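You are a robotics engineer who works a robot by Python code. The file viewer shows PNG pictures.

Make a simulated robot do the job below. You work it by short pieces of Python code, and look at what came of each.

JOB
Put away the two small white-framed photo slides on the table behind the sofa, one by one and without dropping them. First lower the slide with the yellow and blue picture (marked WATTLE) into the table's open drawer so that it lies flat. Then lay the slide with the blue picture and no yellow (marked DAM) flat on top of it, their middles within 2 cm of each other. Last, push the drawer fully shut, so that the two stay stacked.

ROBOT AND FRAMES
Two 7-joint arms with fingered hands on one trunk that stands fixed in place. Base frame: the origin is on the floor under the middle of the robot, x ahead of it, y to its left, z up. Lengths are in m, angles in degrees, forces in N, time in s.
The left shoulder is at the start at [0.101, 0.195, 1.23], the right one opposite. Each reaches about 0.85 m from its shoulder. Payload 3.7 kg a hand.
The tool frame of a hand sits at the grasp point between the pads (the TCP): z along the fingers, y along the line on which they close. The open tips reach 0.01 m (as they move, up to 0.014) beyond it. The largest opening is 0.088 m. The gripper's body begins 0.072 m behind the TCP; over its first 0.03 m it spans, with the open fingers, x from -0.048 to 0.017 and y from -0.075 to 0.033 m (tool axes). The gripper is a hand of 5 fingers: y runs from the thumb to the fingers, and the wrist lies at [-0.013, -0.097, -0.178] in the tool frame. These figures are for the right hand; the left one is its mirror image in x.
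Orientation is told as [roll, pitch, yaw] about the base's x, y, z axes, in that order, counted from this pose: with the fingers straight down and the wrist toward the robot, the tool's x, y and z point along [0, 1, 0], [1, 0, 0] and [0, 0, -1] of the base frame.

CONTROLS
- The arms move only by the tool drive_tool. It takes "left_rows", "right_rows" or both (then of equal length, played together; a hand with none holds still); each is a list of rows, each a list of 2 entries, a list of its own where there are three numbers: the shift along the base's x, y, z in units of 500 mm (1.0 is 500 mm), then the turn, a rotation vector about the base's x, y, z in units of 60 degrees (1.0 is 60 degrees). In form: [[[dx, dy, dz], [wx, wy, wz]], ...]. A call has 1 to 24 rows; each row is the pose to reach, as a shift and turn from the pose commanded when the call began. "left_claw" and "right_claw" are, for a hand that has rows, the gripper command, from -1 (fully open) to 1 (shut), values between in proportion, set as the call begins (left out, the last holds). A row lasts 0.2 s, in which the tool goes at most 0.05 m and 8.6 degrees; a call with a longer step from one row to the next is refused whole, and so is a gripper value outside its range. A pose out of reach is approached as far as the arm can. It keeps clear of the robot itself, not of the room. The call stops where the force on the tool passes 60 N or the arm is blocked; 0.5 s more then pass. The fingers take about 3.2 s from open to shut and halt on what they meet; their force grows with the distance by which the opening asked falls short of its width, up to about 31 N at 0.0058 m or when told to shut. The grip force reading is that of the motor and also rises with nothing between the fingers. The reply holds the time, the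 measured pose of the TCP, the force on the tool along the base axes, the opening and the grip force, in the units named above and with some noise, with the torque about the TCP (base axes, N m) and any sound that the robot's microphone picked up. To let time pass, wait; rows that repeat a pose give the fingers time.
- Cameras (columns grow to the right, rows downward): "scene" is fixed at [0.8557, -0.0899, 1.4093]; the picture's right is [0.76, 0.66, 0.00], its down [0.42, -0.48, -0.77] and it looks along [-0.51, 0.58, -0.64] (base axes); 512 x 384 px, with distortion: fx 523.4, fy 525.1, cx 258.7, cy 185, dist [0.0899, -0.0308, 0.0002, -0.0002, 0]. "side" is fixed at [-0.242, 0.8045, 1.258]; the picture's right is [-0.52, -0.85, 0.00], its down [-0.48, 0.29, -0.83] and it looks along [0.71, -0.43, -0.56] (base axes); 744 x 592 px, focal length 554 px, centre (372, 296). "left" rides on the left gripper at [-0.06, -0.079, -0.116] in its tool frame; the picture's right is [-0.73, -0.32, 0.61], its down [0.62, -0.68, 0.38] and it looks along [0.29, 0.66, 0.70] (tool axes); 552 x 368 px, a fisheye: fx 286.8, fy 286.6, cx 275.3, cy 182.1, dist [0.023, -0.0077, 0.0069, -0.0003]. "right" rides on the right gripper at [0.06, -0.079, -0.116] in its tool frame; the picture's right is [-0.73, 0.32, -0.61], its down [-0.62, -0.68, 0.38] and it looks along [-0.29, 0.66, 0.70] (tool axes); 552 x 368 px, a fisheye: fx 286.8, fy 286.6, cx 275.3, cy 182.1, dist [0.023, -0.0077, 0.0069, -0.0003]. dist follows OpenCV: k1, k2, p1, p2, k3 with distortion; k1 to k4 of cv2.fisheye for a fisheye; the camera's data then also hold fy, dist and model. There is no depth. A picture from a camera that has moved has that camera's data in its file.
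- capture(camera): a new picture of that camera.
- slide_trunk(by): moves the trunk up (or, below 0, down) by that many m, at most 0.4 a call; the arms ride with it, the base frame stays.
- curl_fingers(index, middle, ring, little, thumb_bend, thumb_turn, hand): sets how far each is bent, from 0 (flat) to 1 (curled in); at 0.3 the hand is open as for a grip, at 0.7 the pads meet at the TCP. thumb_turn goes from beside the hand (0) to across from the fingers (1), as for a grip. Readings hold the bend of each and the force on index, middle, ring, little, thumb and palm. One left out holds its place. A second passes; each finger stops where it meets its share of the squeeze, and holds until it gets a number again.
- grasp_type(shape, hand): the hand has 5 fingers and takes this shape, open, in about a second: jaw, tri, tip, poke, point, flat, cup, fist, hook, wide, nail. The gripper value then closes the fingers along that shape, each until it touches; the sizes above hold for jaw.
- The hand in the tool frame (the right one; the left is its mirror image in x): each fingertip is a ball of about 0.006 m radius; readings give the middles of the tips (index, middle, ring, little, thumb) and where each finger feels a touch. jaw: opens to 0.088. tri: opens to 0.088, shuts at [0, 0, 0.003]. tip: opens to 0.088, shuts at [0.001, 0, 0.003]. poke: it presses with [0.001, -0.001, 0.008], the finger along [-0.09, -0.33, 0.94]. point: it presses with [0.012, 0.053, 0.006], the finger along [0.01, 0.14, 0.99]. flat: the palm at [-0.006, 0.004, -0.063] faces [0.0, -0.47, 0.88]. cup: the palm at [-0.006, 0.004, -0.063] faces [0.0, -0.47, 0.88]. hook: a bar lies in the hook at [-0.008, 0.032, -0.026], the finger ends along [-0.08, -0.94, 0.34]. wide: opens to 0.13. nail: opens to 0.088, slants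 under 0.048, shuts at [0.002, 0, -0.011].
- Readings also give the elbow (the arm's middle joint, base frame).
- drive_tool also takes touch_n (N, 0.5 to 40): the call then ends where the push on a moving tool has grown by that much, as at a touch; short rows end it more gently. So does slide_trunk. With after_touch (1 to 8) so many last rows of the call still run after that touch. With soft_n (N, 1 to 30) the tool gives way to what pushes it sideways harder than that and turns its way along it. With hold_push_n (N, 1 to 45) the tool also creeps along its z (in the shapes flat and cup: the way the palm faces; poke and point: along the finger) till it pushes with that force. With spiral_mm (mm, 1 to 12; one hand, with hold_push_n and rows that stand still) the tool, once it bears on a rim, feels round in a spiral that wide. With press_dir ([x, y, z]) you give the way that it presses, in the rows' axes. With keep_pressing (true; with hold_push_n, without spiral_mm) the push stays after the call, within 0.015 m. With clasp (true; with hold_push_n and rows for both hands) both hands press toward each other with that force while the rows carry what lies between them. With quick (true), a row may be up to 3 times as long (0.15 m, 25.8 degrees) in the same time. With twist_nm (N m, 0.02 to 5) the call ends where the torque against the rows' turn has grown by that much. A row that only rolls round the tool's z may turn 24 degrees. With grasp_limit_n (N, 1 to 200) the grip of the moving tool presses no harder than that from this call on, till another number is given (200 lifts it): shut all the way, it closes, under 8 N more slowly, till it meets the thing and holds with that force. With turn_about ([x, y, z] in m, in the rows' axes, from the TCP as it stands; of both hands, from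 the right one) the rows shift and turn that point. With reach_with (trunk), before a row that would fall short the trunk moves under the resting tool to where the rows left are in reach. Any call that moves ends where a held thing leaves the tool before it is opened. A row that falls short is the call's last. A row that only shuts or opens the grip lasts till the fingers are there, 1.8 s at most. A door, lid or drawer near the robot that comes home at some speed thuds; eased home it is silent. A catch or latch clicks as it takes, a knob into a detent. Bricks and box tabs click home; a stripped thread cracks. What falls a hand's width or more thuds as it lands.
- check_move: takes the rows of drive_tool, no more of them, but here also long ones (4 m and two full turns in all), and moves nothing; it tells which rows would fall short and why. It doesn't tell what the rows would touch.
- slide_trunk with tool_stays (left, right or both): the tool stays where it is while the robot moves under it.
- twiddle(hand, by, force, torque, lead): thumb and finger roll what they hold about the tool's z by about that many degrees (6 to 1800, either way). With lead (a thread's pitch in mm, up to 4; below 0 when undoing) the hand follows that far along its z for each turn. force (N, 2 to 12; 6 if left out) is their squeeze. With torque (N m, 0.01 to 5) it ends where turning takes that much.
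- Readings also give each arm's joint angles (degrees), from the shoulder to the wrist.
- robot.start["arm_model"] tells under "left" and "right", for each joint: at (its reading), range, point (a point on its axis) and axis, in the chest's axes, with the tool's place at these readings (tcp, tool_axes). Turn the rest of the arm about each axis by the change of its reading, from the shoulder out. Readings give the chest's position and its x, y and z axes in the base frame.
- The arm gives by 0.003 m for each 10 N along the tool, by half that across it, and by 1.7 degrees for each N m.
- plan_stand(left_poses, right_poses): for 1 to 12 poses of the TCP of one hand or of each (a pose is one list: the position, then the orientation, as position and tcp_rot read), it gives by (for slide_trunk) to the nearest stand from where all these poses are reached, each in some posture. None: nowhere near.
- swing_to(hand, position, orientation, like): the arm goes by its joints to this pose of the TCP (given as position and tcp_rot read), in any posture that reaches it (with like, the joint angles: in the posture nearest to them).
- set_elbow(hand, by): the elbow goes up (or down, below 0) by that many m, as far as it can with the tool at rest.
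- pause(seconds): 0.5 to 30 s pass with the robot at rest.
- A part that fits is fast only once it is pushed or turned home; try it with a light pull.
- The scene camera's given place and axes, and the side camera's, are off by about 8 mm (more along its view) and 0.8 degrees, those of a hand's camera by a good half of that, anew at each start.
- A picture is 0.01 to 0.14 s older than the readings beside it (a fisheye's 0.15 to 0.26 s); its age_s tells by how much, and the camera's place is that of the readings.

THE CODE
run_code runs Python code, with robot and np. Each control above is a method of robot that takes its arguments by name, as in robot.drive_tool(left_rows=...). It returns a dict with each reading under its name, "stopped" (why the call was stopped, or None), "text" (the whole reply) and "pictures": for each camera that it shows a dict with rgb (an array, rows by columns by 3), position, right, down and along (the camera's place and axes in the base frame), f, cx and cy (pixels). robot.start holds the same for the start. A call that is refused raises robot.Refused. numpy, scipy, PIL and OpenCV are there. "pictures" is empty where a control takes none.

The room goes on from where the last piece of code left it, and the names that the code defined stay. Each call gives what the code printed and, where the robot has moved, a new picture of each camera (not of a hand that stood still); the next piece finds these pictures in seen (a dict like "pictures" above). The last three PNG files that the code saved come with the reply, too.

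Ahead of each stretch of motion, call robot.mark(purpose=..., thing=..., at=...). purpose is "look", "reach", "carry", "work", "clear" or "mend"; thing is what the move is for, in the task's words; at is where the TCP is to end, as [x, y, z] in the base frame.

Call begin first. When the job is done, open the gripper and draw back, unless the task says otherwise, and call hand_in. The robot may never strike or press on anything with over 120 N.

Request:
begin()

```text
The code runs in /workdir/runs/start0.
time: 0.0
left_position: [0.3764, 0.4197, 0.9388]
left_tcp_rot: [0.0, 0.0, -0.1]
left_wrist_force: [0.1, 0.0, -0.1]
left_ft_torque: [-0.01, -0.03, 0.01]
left_gripper_width: 0.0878
left_grip_force: 0.1
left_shape: jaw
left_bend: [0.3, 0.3, 0.3, 0.3, 0.3, 0.97]
left_finger forces: [0.0, 0.1, 0.0, 0.1, 0.1, 0.0]
left_fingertips: [[-0.0048, 0.0487, 0.0014], [0.0083, 0.0499, 0.003], [0.0233, 0.05, 0.0001], [0.0356, 0.0479, -0.0163], [0.0001, -0.0491, 0.0018]]
left_joint angles: [-19.4, 36.9, 40.8, 131.7, 52.6, -79.4, 0.6]
left_elbow: [-0.0051, 0.4115, 0.9983]
right_position: [0.5494, 0.0114, 1.0349]
right_tcp_rot: [0.0, 0.0, 0.0]
right_wrist_force: [-0.4, -0.2, 0.3]
right_ft_torque: [0.02, 0.02, -0.01]
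right_gripper_width: 0.0876
right_grip_force: 0.1
right_shape: jaw
right_bend: [0.3, 0.3, 0.3, 0.3, 0.3, 0.97]
right_finger forces: [0.0, 0.1, 0.0, 0.1, 0.0, 0.0]
right_fingertips: [[0.0048, 0.0492, 0.0028], [-0.0089, 0.0503, 0.0027], [-0.0225, 0.05, 0.0003], [-0.0356, 0.0481, -0.0155], [-0.0002, -0.05, 0.0019]]
right_joint angles: [82.7, 23.3, -74.6, 113.6, -138.7, 99.1, -100.9]
right_elbow: [0.4073, -0.2982, 1.1456]
trunk travel left (down, up): [-0.249, 0.167]
chest position: [0.0818, -0.0004, 1.2336]
chest axes: [[0.9856, 0.0004, -0.1693], [-0.0004, 1.0, 0.0], [0.1693, 0.0001, 0.9856]]
at 0 s; pictures: scene, right, left, side
```

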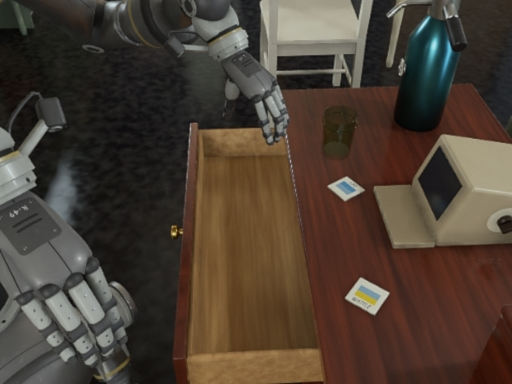

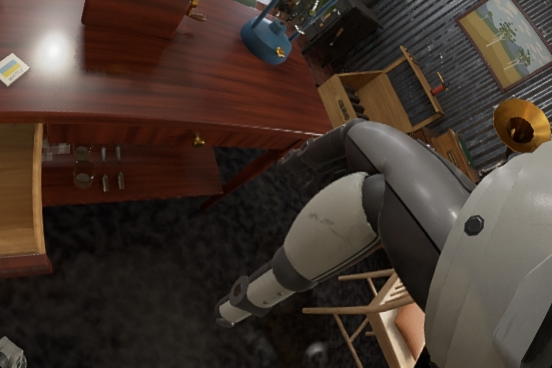

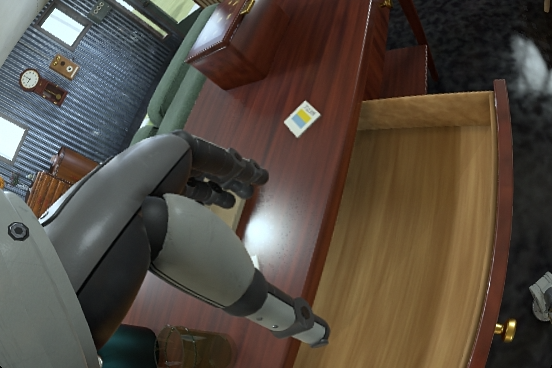

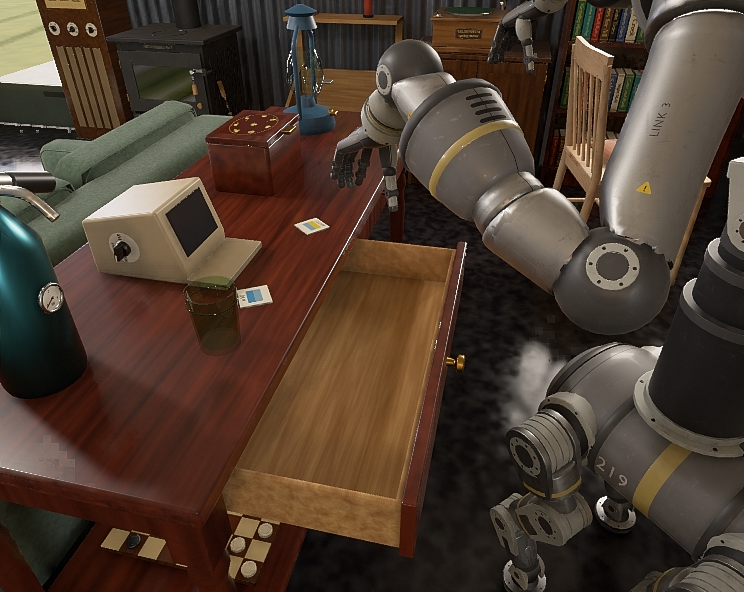

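```python
import numpy as np, cv2
from PIL import Image
S=robot.start
print(S.keys())
P=S['pictures']
for k,v in P.items():
    print(k,{a:(b if a!='rgb' else b.shape) for a,b in v.items()})
print(S['arm_model'])
def up(pic,box,s,name):
    im=Image.fromarray(pic['rgb']).crop(box)
    im=im.resize((im.width*s,im.height*s),Image.BICUBIC); im.save(name)
up(P['scene'],(0,0,512,384),3,'a.png')
up(P['side'],(150,150,550,592),3,'b.png')
up(P['left'],(0,0,552,368),3,'c.png')
```

```text
dict_keys(['stopped', 'text', 'time', 'left_position', 'left_tcp_rot', 'left_wrist_force', 'left_ft_torque', 'left_gripper_width', 'left_grip_force', 'left_shape', 'left_bend', 'left_finger forces', 'left_fingertips', 'left_joint angles', 'left_elbow', 'right_position', 'right_tcp_rot', 'right_wrist_force', 'right_ft_torque', 'right_gripper_width', 'right_grip_force', 'right_shape', 'right_bend', 'right_finger forces', 'right_fingertips', 'right_joint angles', 'right_elbow', 'trunk travel left (down, up)', 'chest position', 'chest axes', 'pictures', 'arm_model'])
scene {'position': array([ 0.8557, -0.0899,  1.4093]), 'right': array([0.7555, 0.6552, 0.    ]), 'down': array([ 0.4163, -0.48  , -0.7722]), 'along': array([-0.5059,  0.5834, -0.6354]), 'f': 523.4, 'cx': 258.7, 'cy': 185.0, 'fy': 525.1, 'dist': array([ 0.0899, -0.0308,  0.0002, -0.0002,  0.    ]), 'model': 'radial', 'age_s': 0.024, 'rgb': (384, 512, 3)}
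right {'position': array([0.4707, 0.0697, 1.1487]), 'right': array([ 0.3229, -0.7268,  0.6061]), 'down': array([-0.6816, -0.6229, -0.3839]), 'along': array([ 0.6566, -0.2892, -0.6967]), 'f': 286.8, 'cx': 275.3, 'cy': 182.1, 'fy': 286.6, 'dist': array([ 0.023 , -0.0077,  0.0069, -0.0003]), 'model': 'fisheye', 'age_s': 0.188, 'rgb': (368, 552, 3)}
left {'position': array([0.2977, 0.3598, 1.0553]), 'right': array([-0.3227, -0.7265, -0.6067]), 'down': array([-0.6813,  0.6232, -0.384 ]), 'along': array([ 0.657 ,  0.2894, -0.6962]), 'f': 286.8, 'cx': 275.3, 'cy': 182.1, 'fy': 286.6, 'dist': array([ 0.023 , -0.0077,  0.0069, -0.0003]), 'model': 'fisheye', 'age_s': 0.249, 'rgb': (368, 552, 3)}
side {'position': array([-0.242 ,  0.8045,  1.258 ]), 'right': array([-0.5189, -0.8549,  0.    ]), 'down': array([-0.4792,  0.2908, -0.8281]), 'along': array([ 0.7079, -0.4297, -0.5605]), 'f': 554.1, 'cx': 372.0, 'cy': 296.0, 'age_s': 0.02, 'rgb': (592, 744, 3)}
{'left': {'at': [-19.44, 36.92, 40.8, 131.69, 52.64, -79.4, 0.58], 'range': [[-66.0, 170.0], [-23.0, 147.0], [-147.0, 147.0], [2.0, 144.0], [-164.0, 164.0], [-115.0, 115.0], [-172.0, 172.0]], 'point': [[0.02, 0.125, 0.0], [0.02, 0.195, 0.0], [-0.0066, 0.255, -0.0753], [-0.0432, 0.4106, -0.2473], [0.0471, 0.4335, -0.2039], [0.2158, 0.4316, -0.0807], [0.2558, 0.4316, -0.1184]], 'axis': [[0.0, -1.0, 0.0], [0.943, 0.0, -0.3328], [0.266, -0.6007, 0.7539], [0.4649, -0.6051, -0.6463], [-0.8075, 0.0095, -0.5898], [-0.0065, -1.0, -0.0072], [-0.7283, -0.0002, 0.6852]], 'slides': [False, False, False, False, False, False, False], 'tcp': [0.3414, 0.419, -0.2395], 'tool_axes': [[-0.0005, 1.0, -0.0001], [0.9856, 0.0005, 0.1693], [0.1693, -0.0001, -0.9856]]}, 'right': {'at': [82.72, 23.26, -74.62, 113.56, -138.75, 99.06, -100.85], 'range': [[-66.0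, 170.0], [-23.0, 147.0], [-147.0, 147.0], [2.0, 144.0], [-164.0, 164.0], [-115.0, 115.0], [-172.0, 172.0]], 'point': [[0.02, -0.125, 0.0], [0.02, -0.195, 0.0], [0.111, -0.2344, -0.0116], [0.3356, -0.2999, -0.0323], [0.3669, -0.2048, -0.009], [0.3695, -0.0022, 0.0419], [0.4096, -0.0022, 0.0042]], 'axis': [[0.0, -1.0, 0.0], [-0.1267, 0.0, -0.9919], [0.9113, -0.3949, -0.1164], [0.0183, -0.2436, 0.9697], [0.0127, 0.9698, 0.2434], [-0.6729, 0.1884, -0.7153], [0.7284, 0.0001, -0.6852]], 'slides': [False, False, False, False, False, False, False], 'tcp': [0.4951, 0.0105, -0.117], 'tool_axes': [[0.0, 1.0, 0.0001], [0.9856, 0.0, 0.1693], [0.1693, 0.0001, -0.9856]]}}
at 0 s; pictures: a.png, b.png, c.png
```

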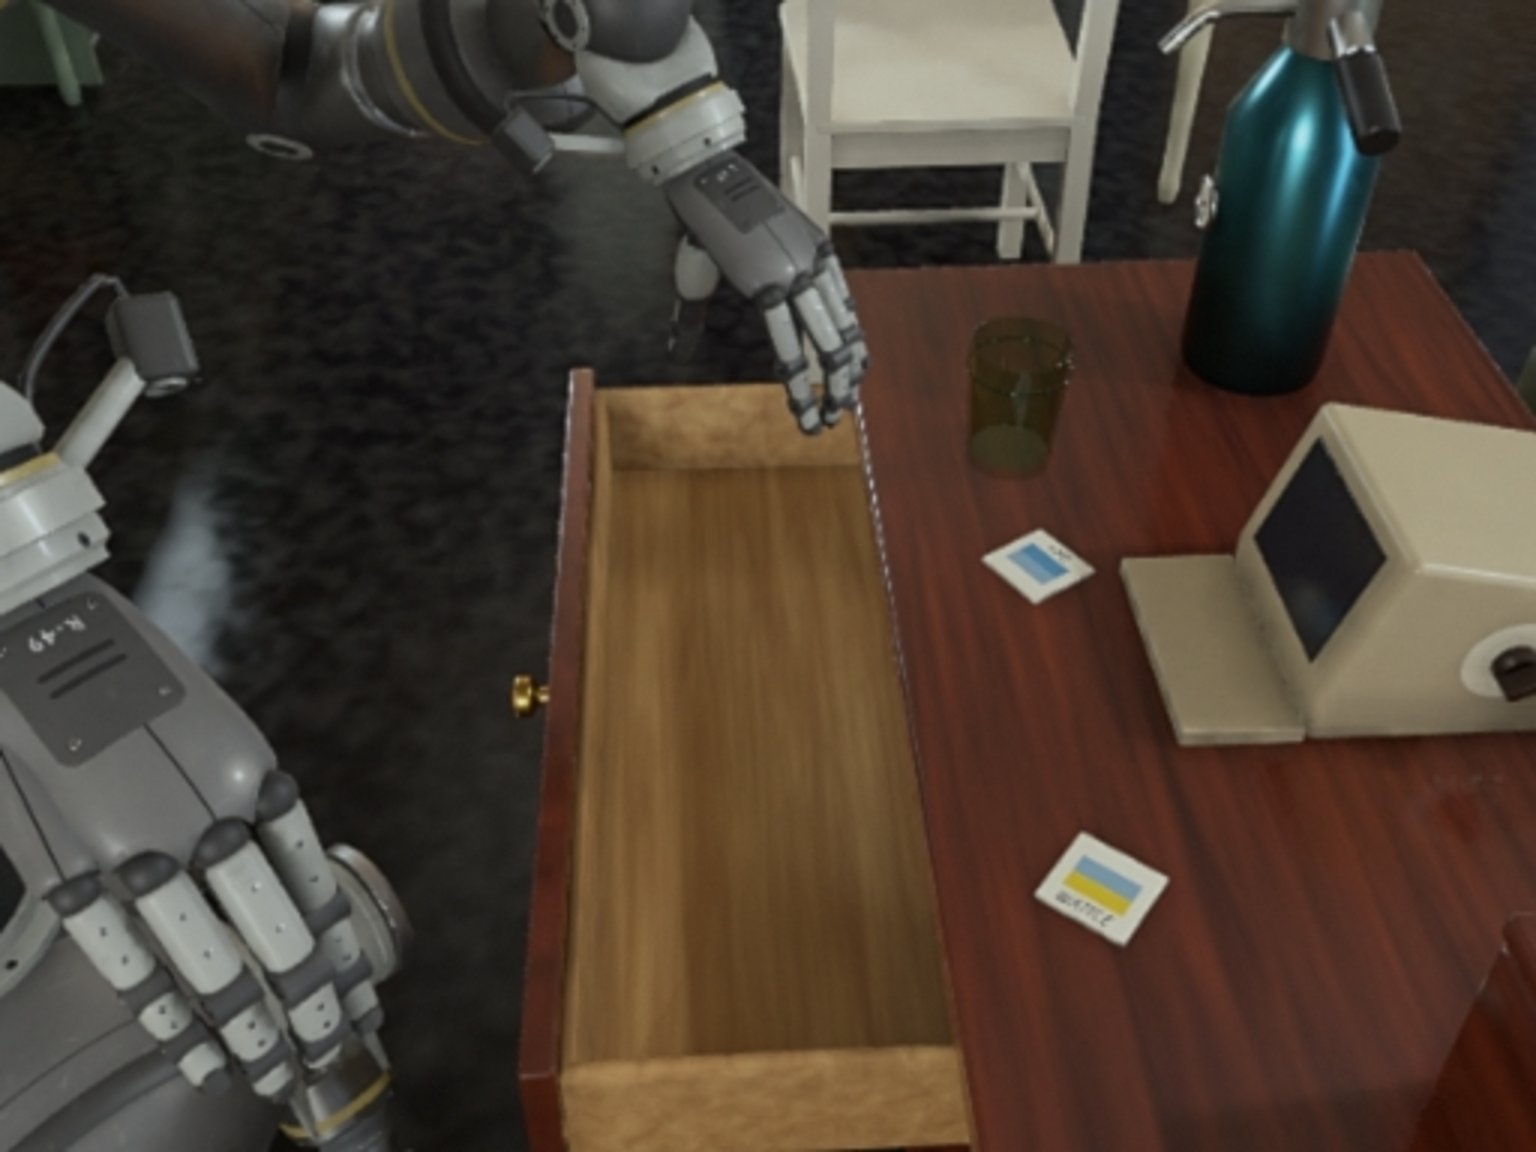

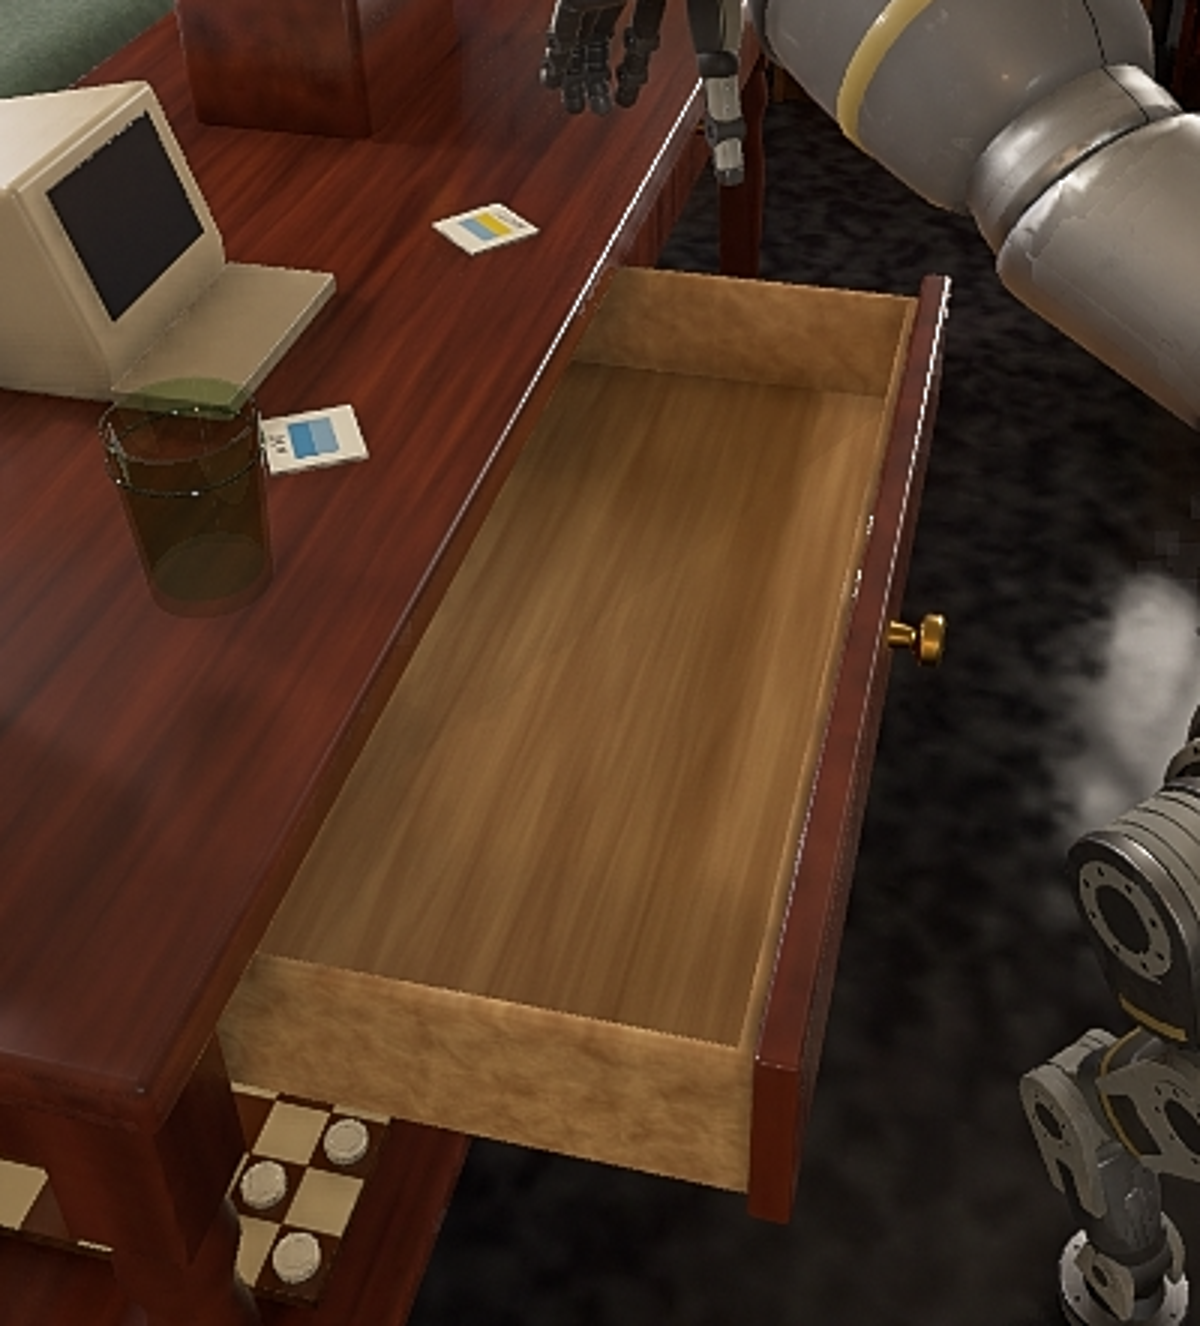

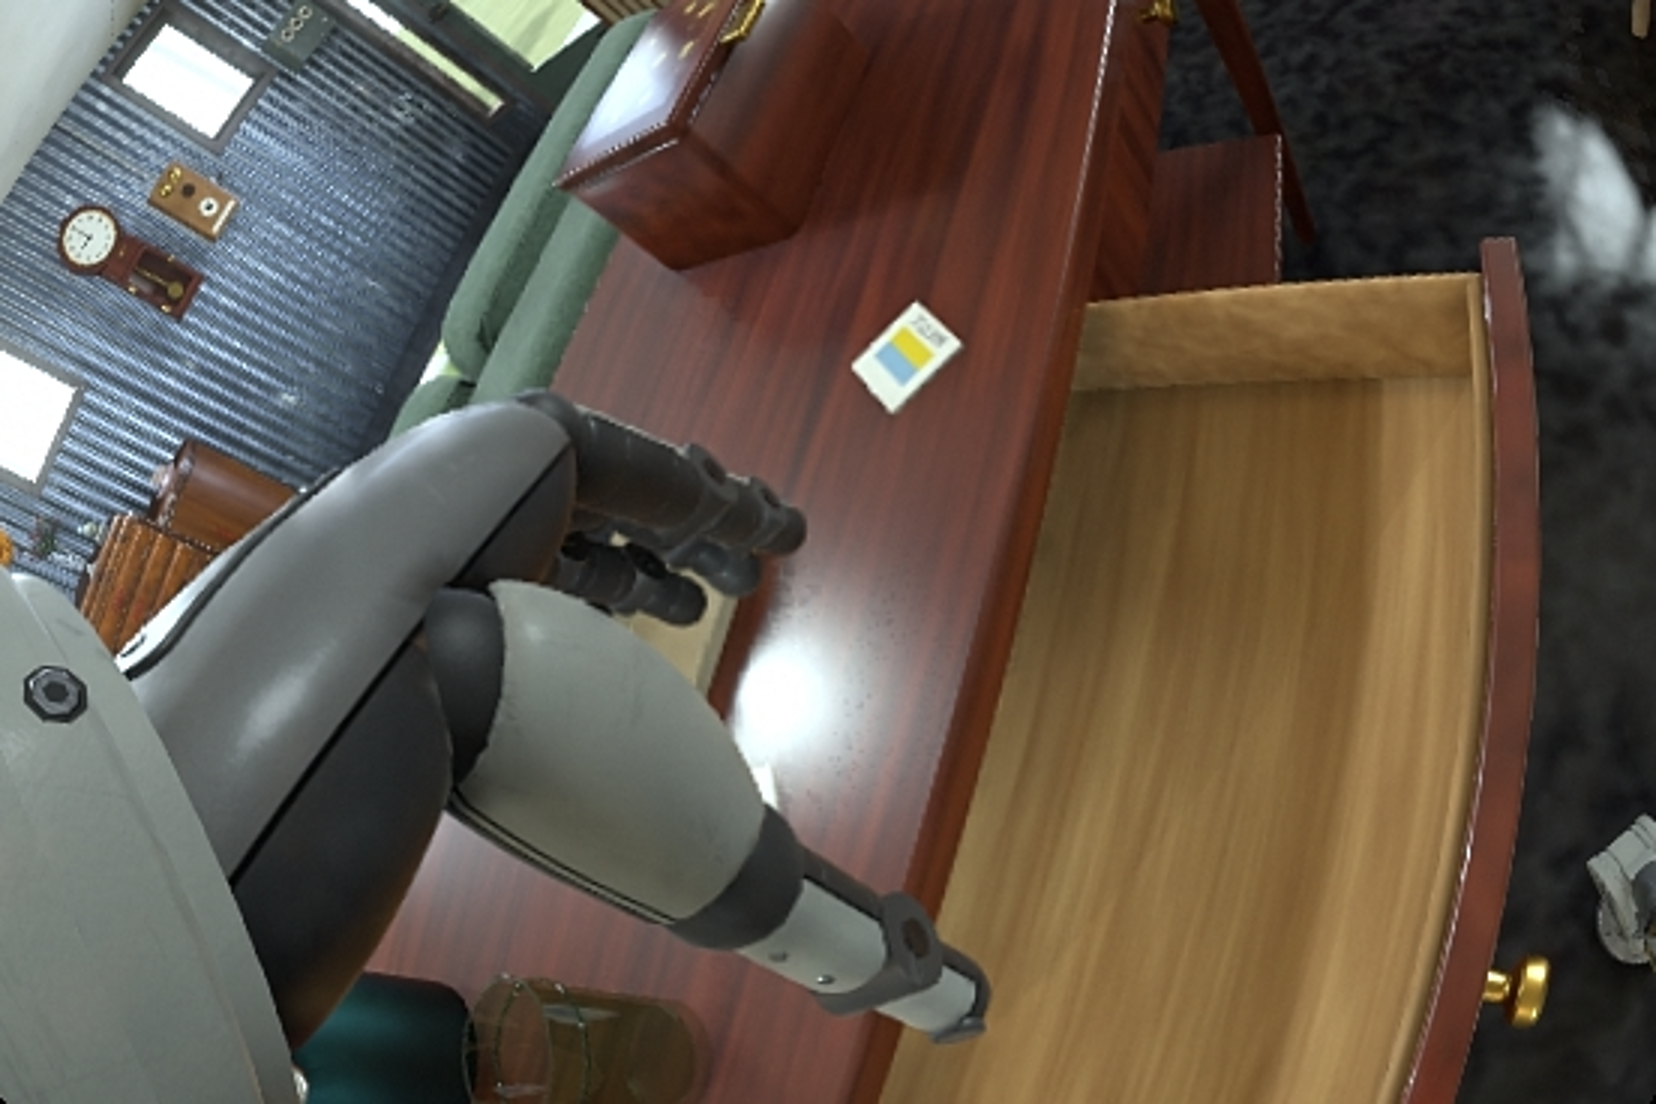

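```python
from PIL import ImageDraw
from scipy.spatial.transform import Rotation as Rot
from scipy.optimize import least_squares
np.set_printoptions(precision=4,suppress=True,linewidth=150)
def cap(cam,n=4):
    ps=[robot.capture(camera=cam)['pictures'][cam] for _ in range(n)]
    p=dict(ps[-1]); p['rgb']=np.mean([q['rgb'].astype(float) for q in ps],0).round().astype(np.uint8)
    for k in ('position','right','down','along'): p[k]=np.mean([q[k] for q in ps],0)
    return p
def Kof(p): return np.array([[p['f'],0,p['cx']],[0,p.get('fy',p['f']),p['cy']],[0,0,1.]])
def Rof(p):
    R=np.array([p['right'],p['down'],p['along']]).T
    u,s,vt=np.linalg.svd(R); return u@vt
def ray(p,uv):
    uv=np.array(uv,float).reshape(-1,1,2); K=Kof(p)
    m=p.get('model')
    if m=='fisheye': n=cv2.fisheye.undistortPoints(uv,K,np.array(p['dist'],float))
    elif m=='radial': n=cv2.undistortPoints(uv,K,np.array(p['dist'],float))
    else: n=cv2.undistortPoints(uv,K,None)
    n=n.reshape(-1,2); d=np.c_[n,np.ones(len(n))]@Rof(p).T
    d/=np.linalg.norm(d,axis=1)[:,None]
    return d if len(d)>1 else d[0]
def proj(p,X):
    X=np.array(X,float).reshape(-1,3); c=(X-p['position'])@Rof(p); K=Kof(p); m=p.get('model')
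    if m=='fisheye':
        r=np.hypot(c[:,0],c[:,1]); th=np.arctan2(r,c[:,2]); k=p['dist']
        td=th*(1+k[0]*th**2+k[1]*th**4+k[2]*th**6+k[3]*th**8)
        uv=np.c_[K[0,0]*td*c[:,0]/r+K[0,2],K[1,1]*td*c[:,1]/r+K[1,2]]
    else:
        uv=cv2.projectPoints(c,np.zeros(3),np.zeros(3),K,np.array(p['dist'],float) if m=='radial' else None)[0].reshape(-1,2)
    return uv if len(uv)>1 else uv[0]
def onz(p,uv,z):
    d=np.atleast_2d(ray(p,uv)); t=(z-p['position'][2])/d[:,2]; X=p['position']+d*t[:,None]
    return X if len(X)>1 else X[0]
def tri(obs):
    A=np.zeros((3,3));b=np.zeros(3)
    for p,uv in obs:
        d=ray(p,uv);M=np.eye(3)-np.outer(d,d);A+=M;b+=M@p['position']
    X=np.linalg.solve(A,b)
    return X,[np.round(proj(p,X)-np.array(uv),1) for p,uv in obs]
def zoom(p,c,h=30,s=12,pts=None,step=5):
    x0,y0=int(c[0])-h,int(c[1])-h
    im=Image.fromarray(p['rgb']).crop((x0,y0,x0+2*h,y0+2*h)).resize((2*h*s,2*h*s),Image.BICUBIC)
    d=ImageDraw.Draw(im)
    for x in range(x0,x0+2*h):
        if x%step==0: X=(x-x0+.5)*s; d.line([X,0,X,8],fill=(0,255,0)); d.text((X-8,10),str(x),fill=(0,255,0))
    for y in range(y0,y0+2*h):
        if y%step==0: Y=(y-y0+.5)*s; d.line([0,Y,8,Y],fill=(0,255,0)); d.text((10,Y-5),str(y),fill=(0,255,0))
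    if pts is not None:
        for u,v in np.atleast_2d(pts):
            X,Y=(u-x0+.5)*s,(v-y0+.5)*s; d.line([X-6,Y,X+6,Y],fill=(255,0,255)); d.line([X,Y-6,X,Y+6],fill=(255,0,255))
    return im
def row(ims,name):
    W=sum(i.width for i in ims);H=max(i.height for i in ims);o=Image.new('RGB',(W,H));x=0
    for i in ims:o.paste(i,(x,0));x+=i.width
    o.save(name)
C0={c:cap(c,4) for c in ('scene','side','left','right')}
row([zoom(C0['scene'],(367,296)),zoom(C0['scene'],(346,188))],'a.png')
row([zoom(C0['side'],(312,226)),zoom(C0['side'],(254,296))],'b.png')
row([zoom(C0['left'],(302,119)),zoom(C0['right'],(30,69))],'c.png')
print(robot.capture(camera='scene')['text'])
```

```text
taken
at 0 s; pictures: a.png, b.png, c.png
```

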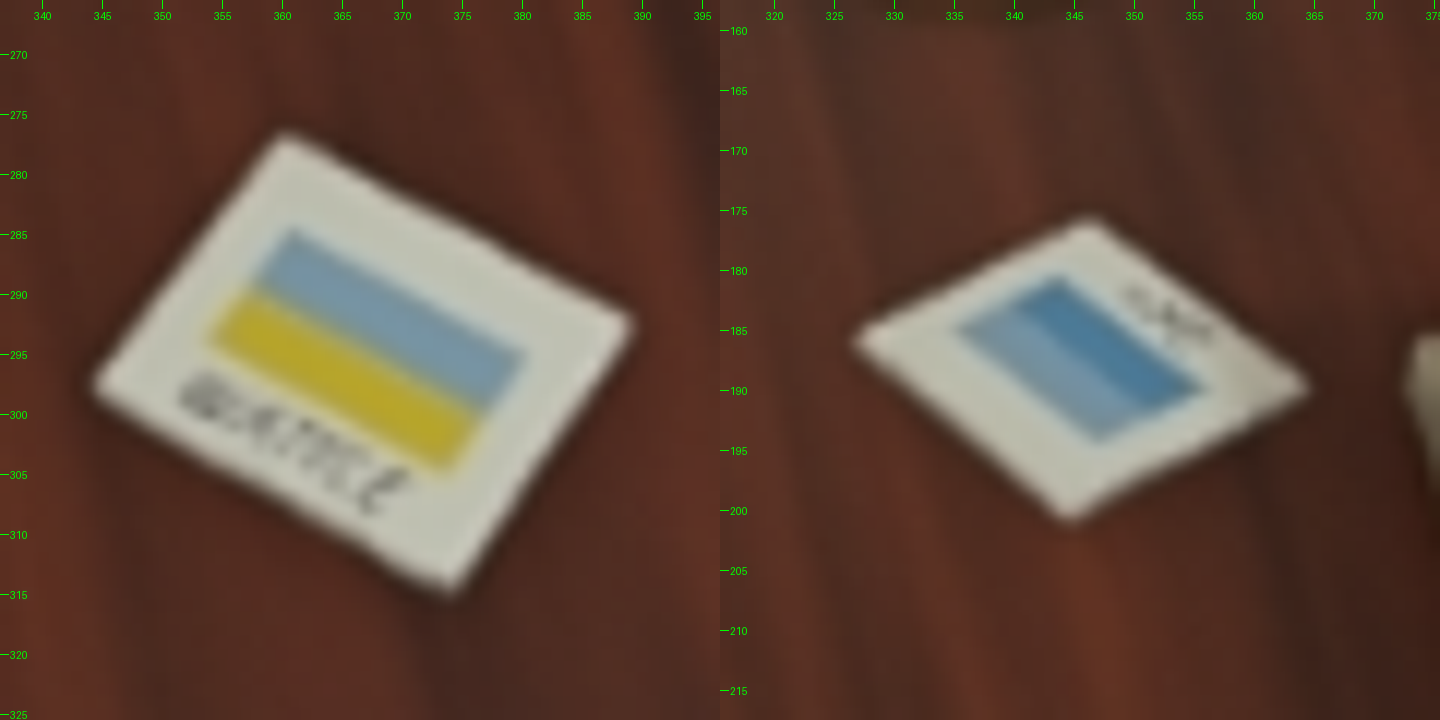

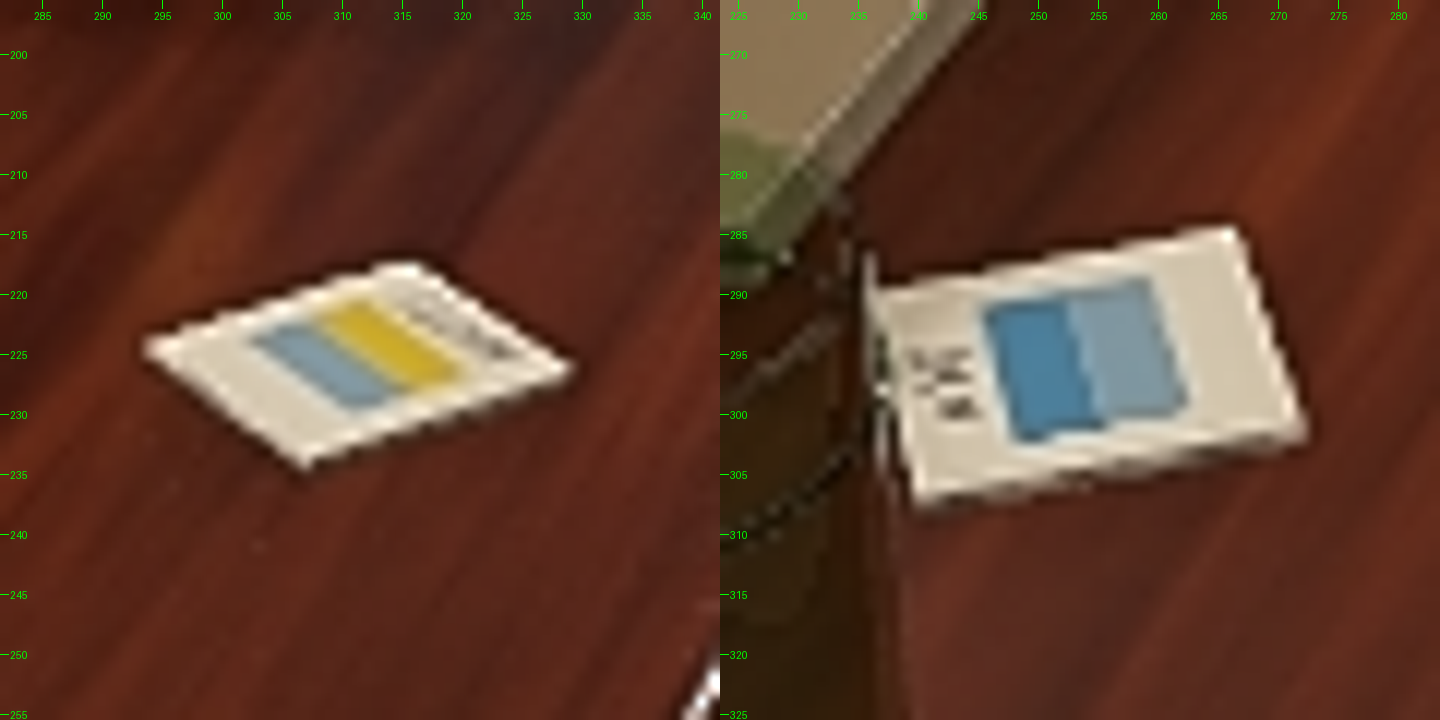

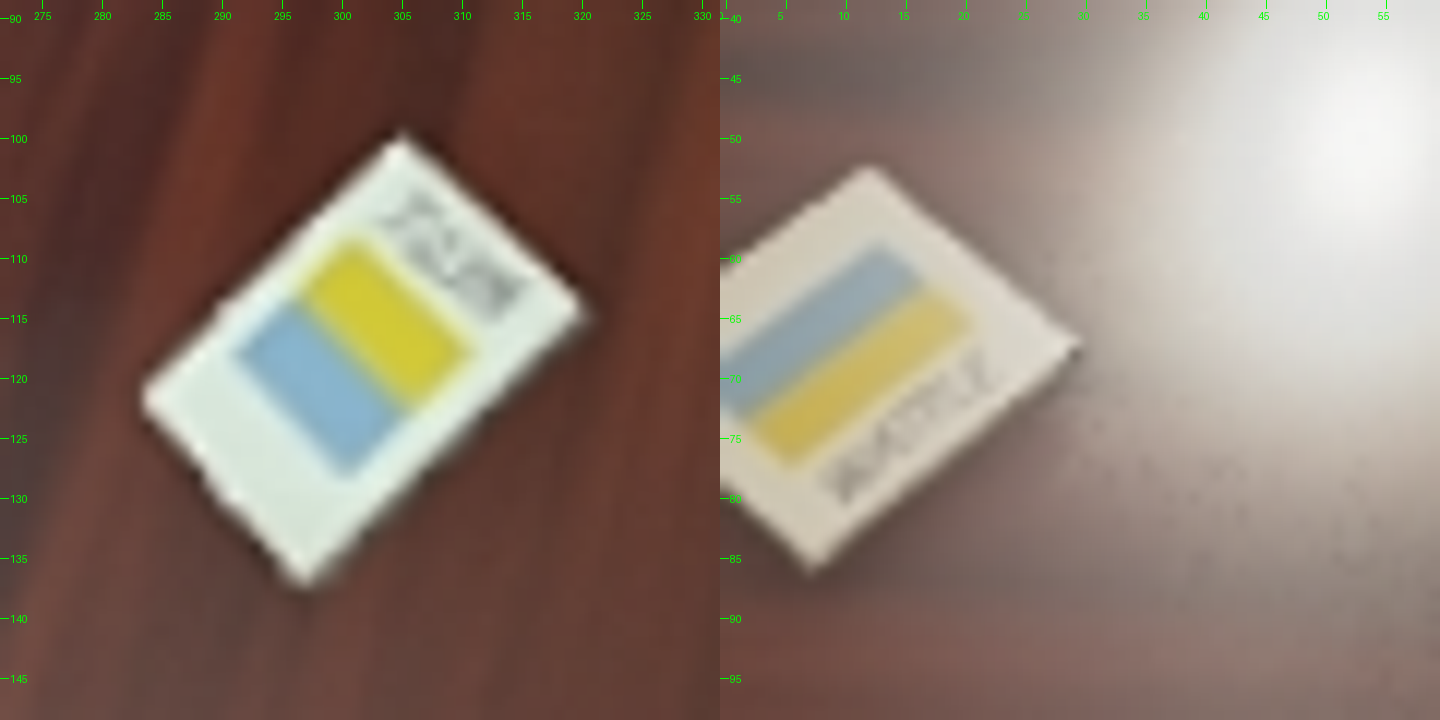

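```python
sc,sd,lf,rt=[C0[k] for k in ('scene','side','left','right')]
OBS={
'W_TL':{'scene':(360,276.2),'side':(306.8,234.3),'left':(296.6,137.3)},
'W_TR':{'scene':(389.6,292.2),'side':(293.2,224.3),'left':(283,121.5),'right':(12,52)},
'W_BR':{'scene':(374.2,315),'side':(315.5,216.9),'left':(305,99.5),'right':(29.6,67)},
'W_BL':{'scene':(343.8,297.8),'side':(329.4,226),'left':(320.4,114.2),'right':(7.2,86)},
'D_A':{'scene':(346.2,175.3),'side':(240,307)},
'D_B':{'scene':(365,189.8),'side':(236,289.8)},
'D_C':{'scene':(344.7,201),'side':(266.3,284.2)},
'D_D':{'scene':(326.2,186),'side':(272.3,301)},
}
for k,o in OBS.items():
    print(k,*tri([(C0[c],uv) for c,uv in o.items()]))
row([zoom(sc,(197,135),20,12),zoom(sc,(180,360),20,12),zoom(sc,(178,232),20,12),zoom(sc,(470,88),20,12)],'a.png')
row([zoom(sd,(407,503),20,12),zoom(sd,(458,252),20,12),zoom(sd,(455,362),20,12),zoom(sd,(200,515),20,12)],'b.png')
row([zoom(lf,(497,100),30,8),zoom(lf,(505,330),20,12),zoom(rt,(42,260),20,12),zoom(sd,(440,280),20,12)],'c.png')
```

```text
W_TL [0.6154 0.4249 0.7687] [array([-2.4,  2.8]), array([1.3, 0.1]), array([-5.3,  0.9])]
W_TR [0.6705 0.4265 0.7655] [array([-0.5,  6.3]), array([2. , 0.5]), array([-3.4, -0.7]), array([-4. , -2.1])]
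W_BR [0.6742 0.3754 0.7664] [array([-0.7,  5.7]), array([2.2, 0.8]), array([-3.6, -0.9]), array([-3.7, -2. ])]
W_BL [0.6239 0.371  0.7663] [array([-1. ,  6.2]), array([2., 1.]), array([-3.7, -1.7]), array([-4.7, -2.6])]
D_A [0.4569 0.6222 0.7723] [array([-2.7,  1.5]), array([-3.5, -1.7])]
D_B [0.5074 0.6102 0.7711] [array([-2.6,  1.5]), array([-3.1, -1.6])]
D_C [0.4964 0.5614 0.7704] [array([-1.8,  0.9]), array([-2.2, -1. ])]
D_D [0.4459 0.5728 0.7714] [array([-2.2,  1.1]), array([-2.7, -1.1])]
at 0 s; pictures: a.png, b.png, c.png
```

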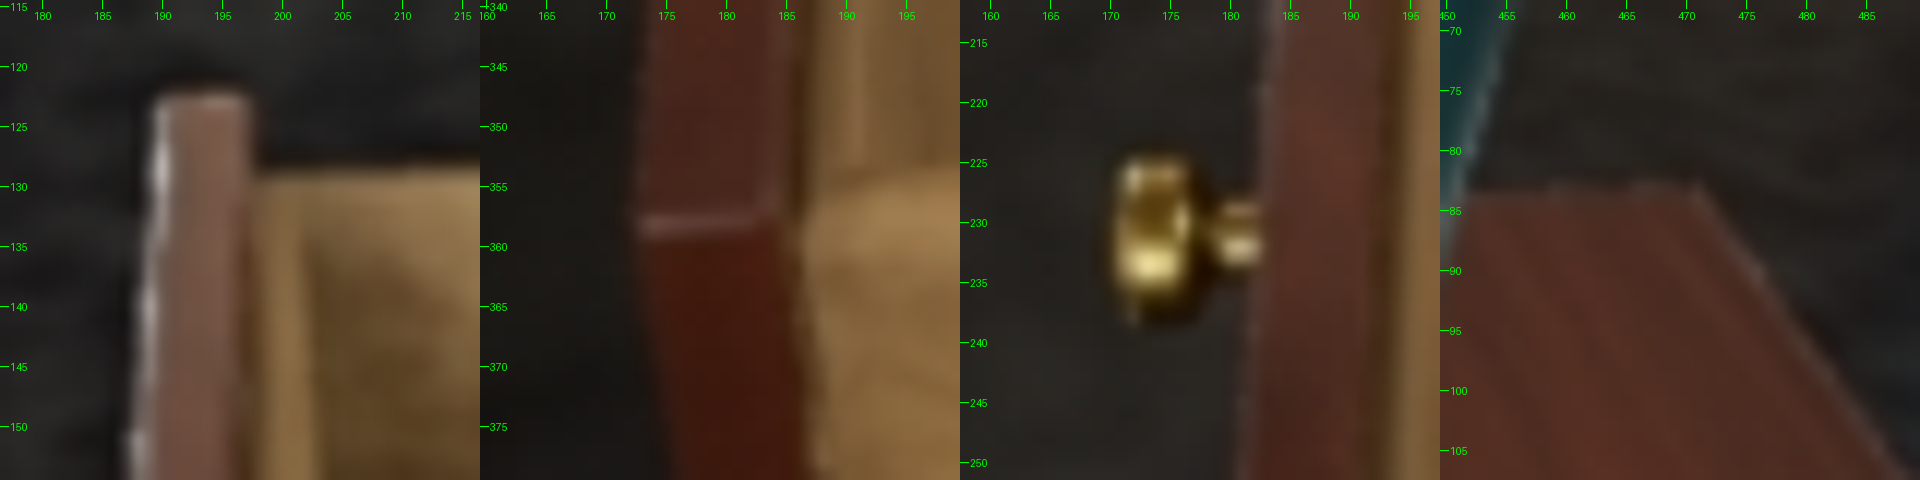

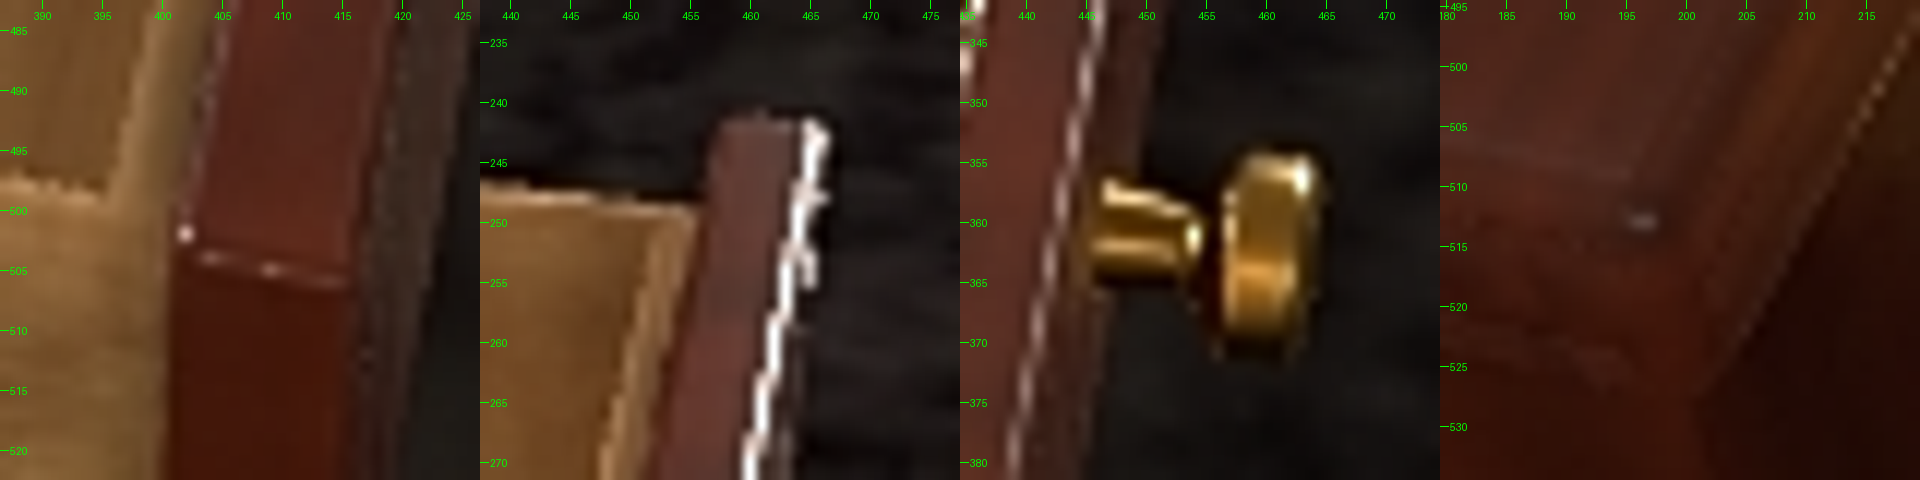

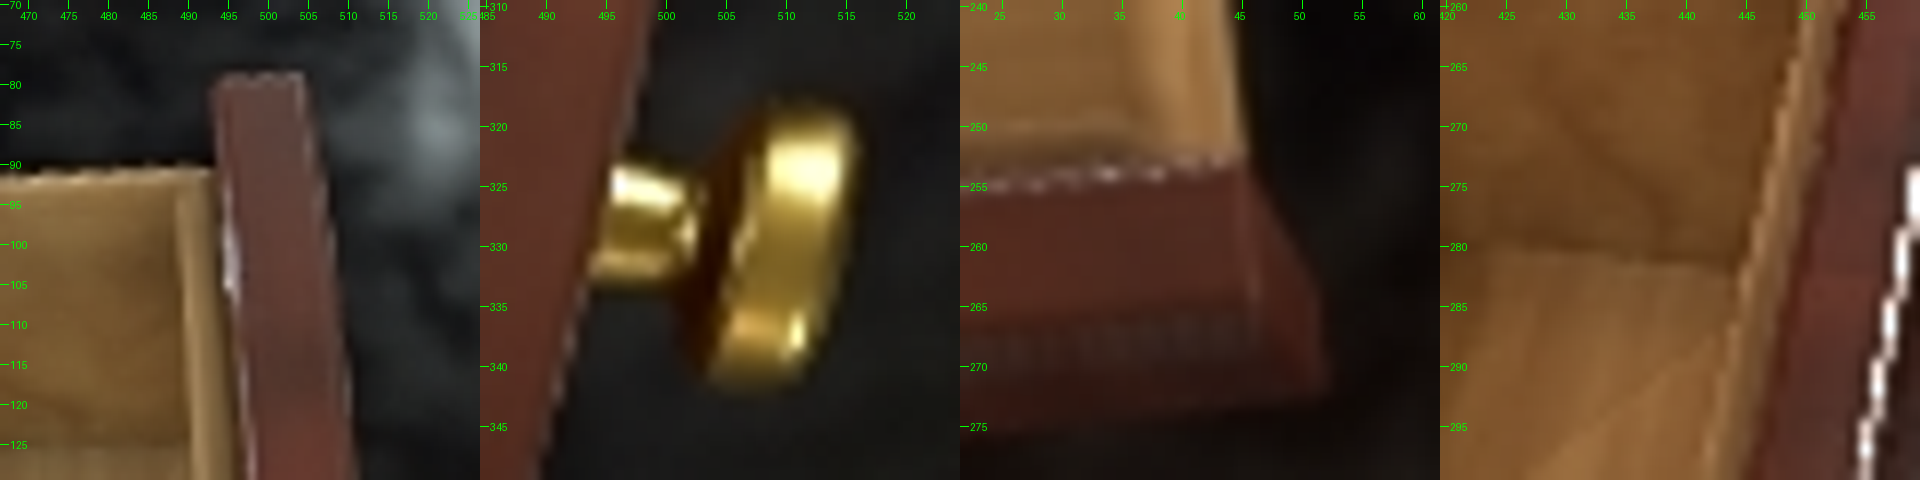

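```python
R0=np.array([[0,1,0],[1,0,0],[0,0,-1.]]).T
def Rtool(rpy): return Rot.from_euler('xyz',rpy,degrees=True).as_matrix()@R0
def tips(r,h): return np.array(r[h+'_position'])+np.array(r[h+'_fingertips'])@Rtool(r[h+'_tcp_rot']).T
TL=tips(S,'left');TR=tips(S,'right')
print(TL,TR)
print(proj(sc,TL),proj(sd,TL),proj(lf,TL),proj(sc,TR),proj(sd,TR),proj(rt,TR),sep='\n')
row([zoom(sc,(255,115),45,10,proj(sc,TL)),zoom(sd,(365,180),45,10,proj(sd,TL))],'a.png')
row([zoom(sc,(95,350),45,10,proj(sc,TR)),zoom(sd,(515,50),45,10,proj(sd,TR))],'b.png')
row([zoom(lf,(235,185),45,10,proj(lf,TL)),zoom(lf,(310,325),45,10,proj(lf,TL))],'c.png')
```

```text
[[0.4251 0.4148 0.9374]
 [0.4263 0.4279 0.9358]
 [0.4264 0.4429 0.9387]
 [0.4244 0.4552 0.9551]
 [0.3273 0.4199 0.937 ]] [[ 0.5986  0.0162  1.0321]
 [ 0.5997  0.0025  1.0322]
 [ 0.5994 -0.0111  1.0346]
 [ 0.5975 -0.0242  1.0504]
 [ 0.4994  0.0112  1.033 ]]
[[262.149  148.0455]
 [268.1842 145.4951]
 [274.3917 139.8504]
 [278.5636 127.3236]
 [219.1673 124.2018]]
[[363.1985 182.7379]
 [355.1182 185.2912]
 [346.1084 185.5008]
 [338.9797 176.9695]
 [396.7272 208.0026]]
[[260.2324 170.6952]
 [247.0749 183.1735]
 [228.582  195.3482]
 [198.668  200.139 ]
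 [316.366  320.7449]]
[[105.1176 349.6858]
 [ 91.372  362.2162]
 [ 75.4039 372.5303]
 [ 53.7994 371.7588]
 [ 32.5201 289.8016]]
[[496.2118  63.4864]
 [501.2276  62.5409]
 [506.8042  60.4757]
 [513.7111  51.1639]
 [535.9428  72.7361]]
[[290.3834 167.6968]
 [305.9795 180.0209]
 [322.5424 191.8132]
 [352.962  197.4216]
 [233.752  320.8786]]
at 0 s; pictures: a.png, b.png, c.png
```

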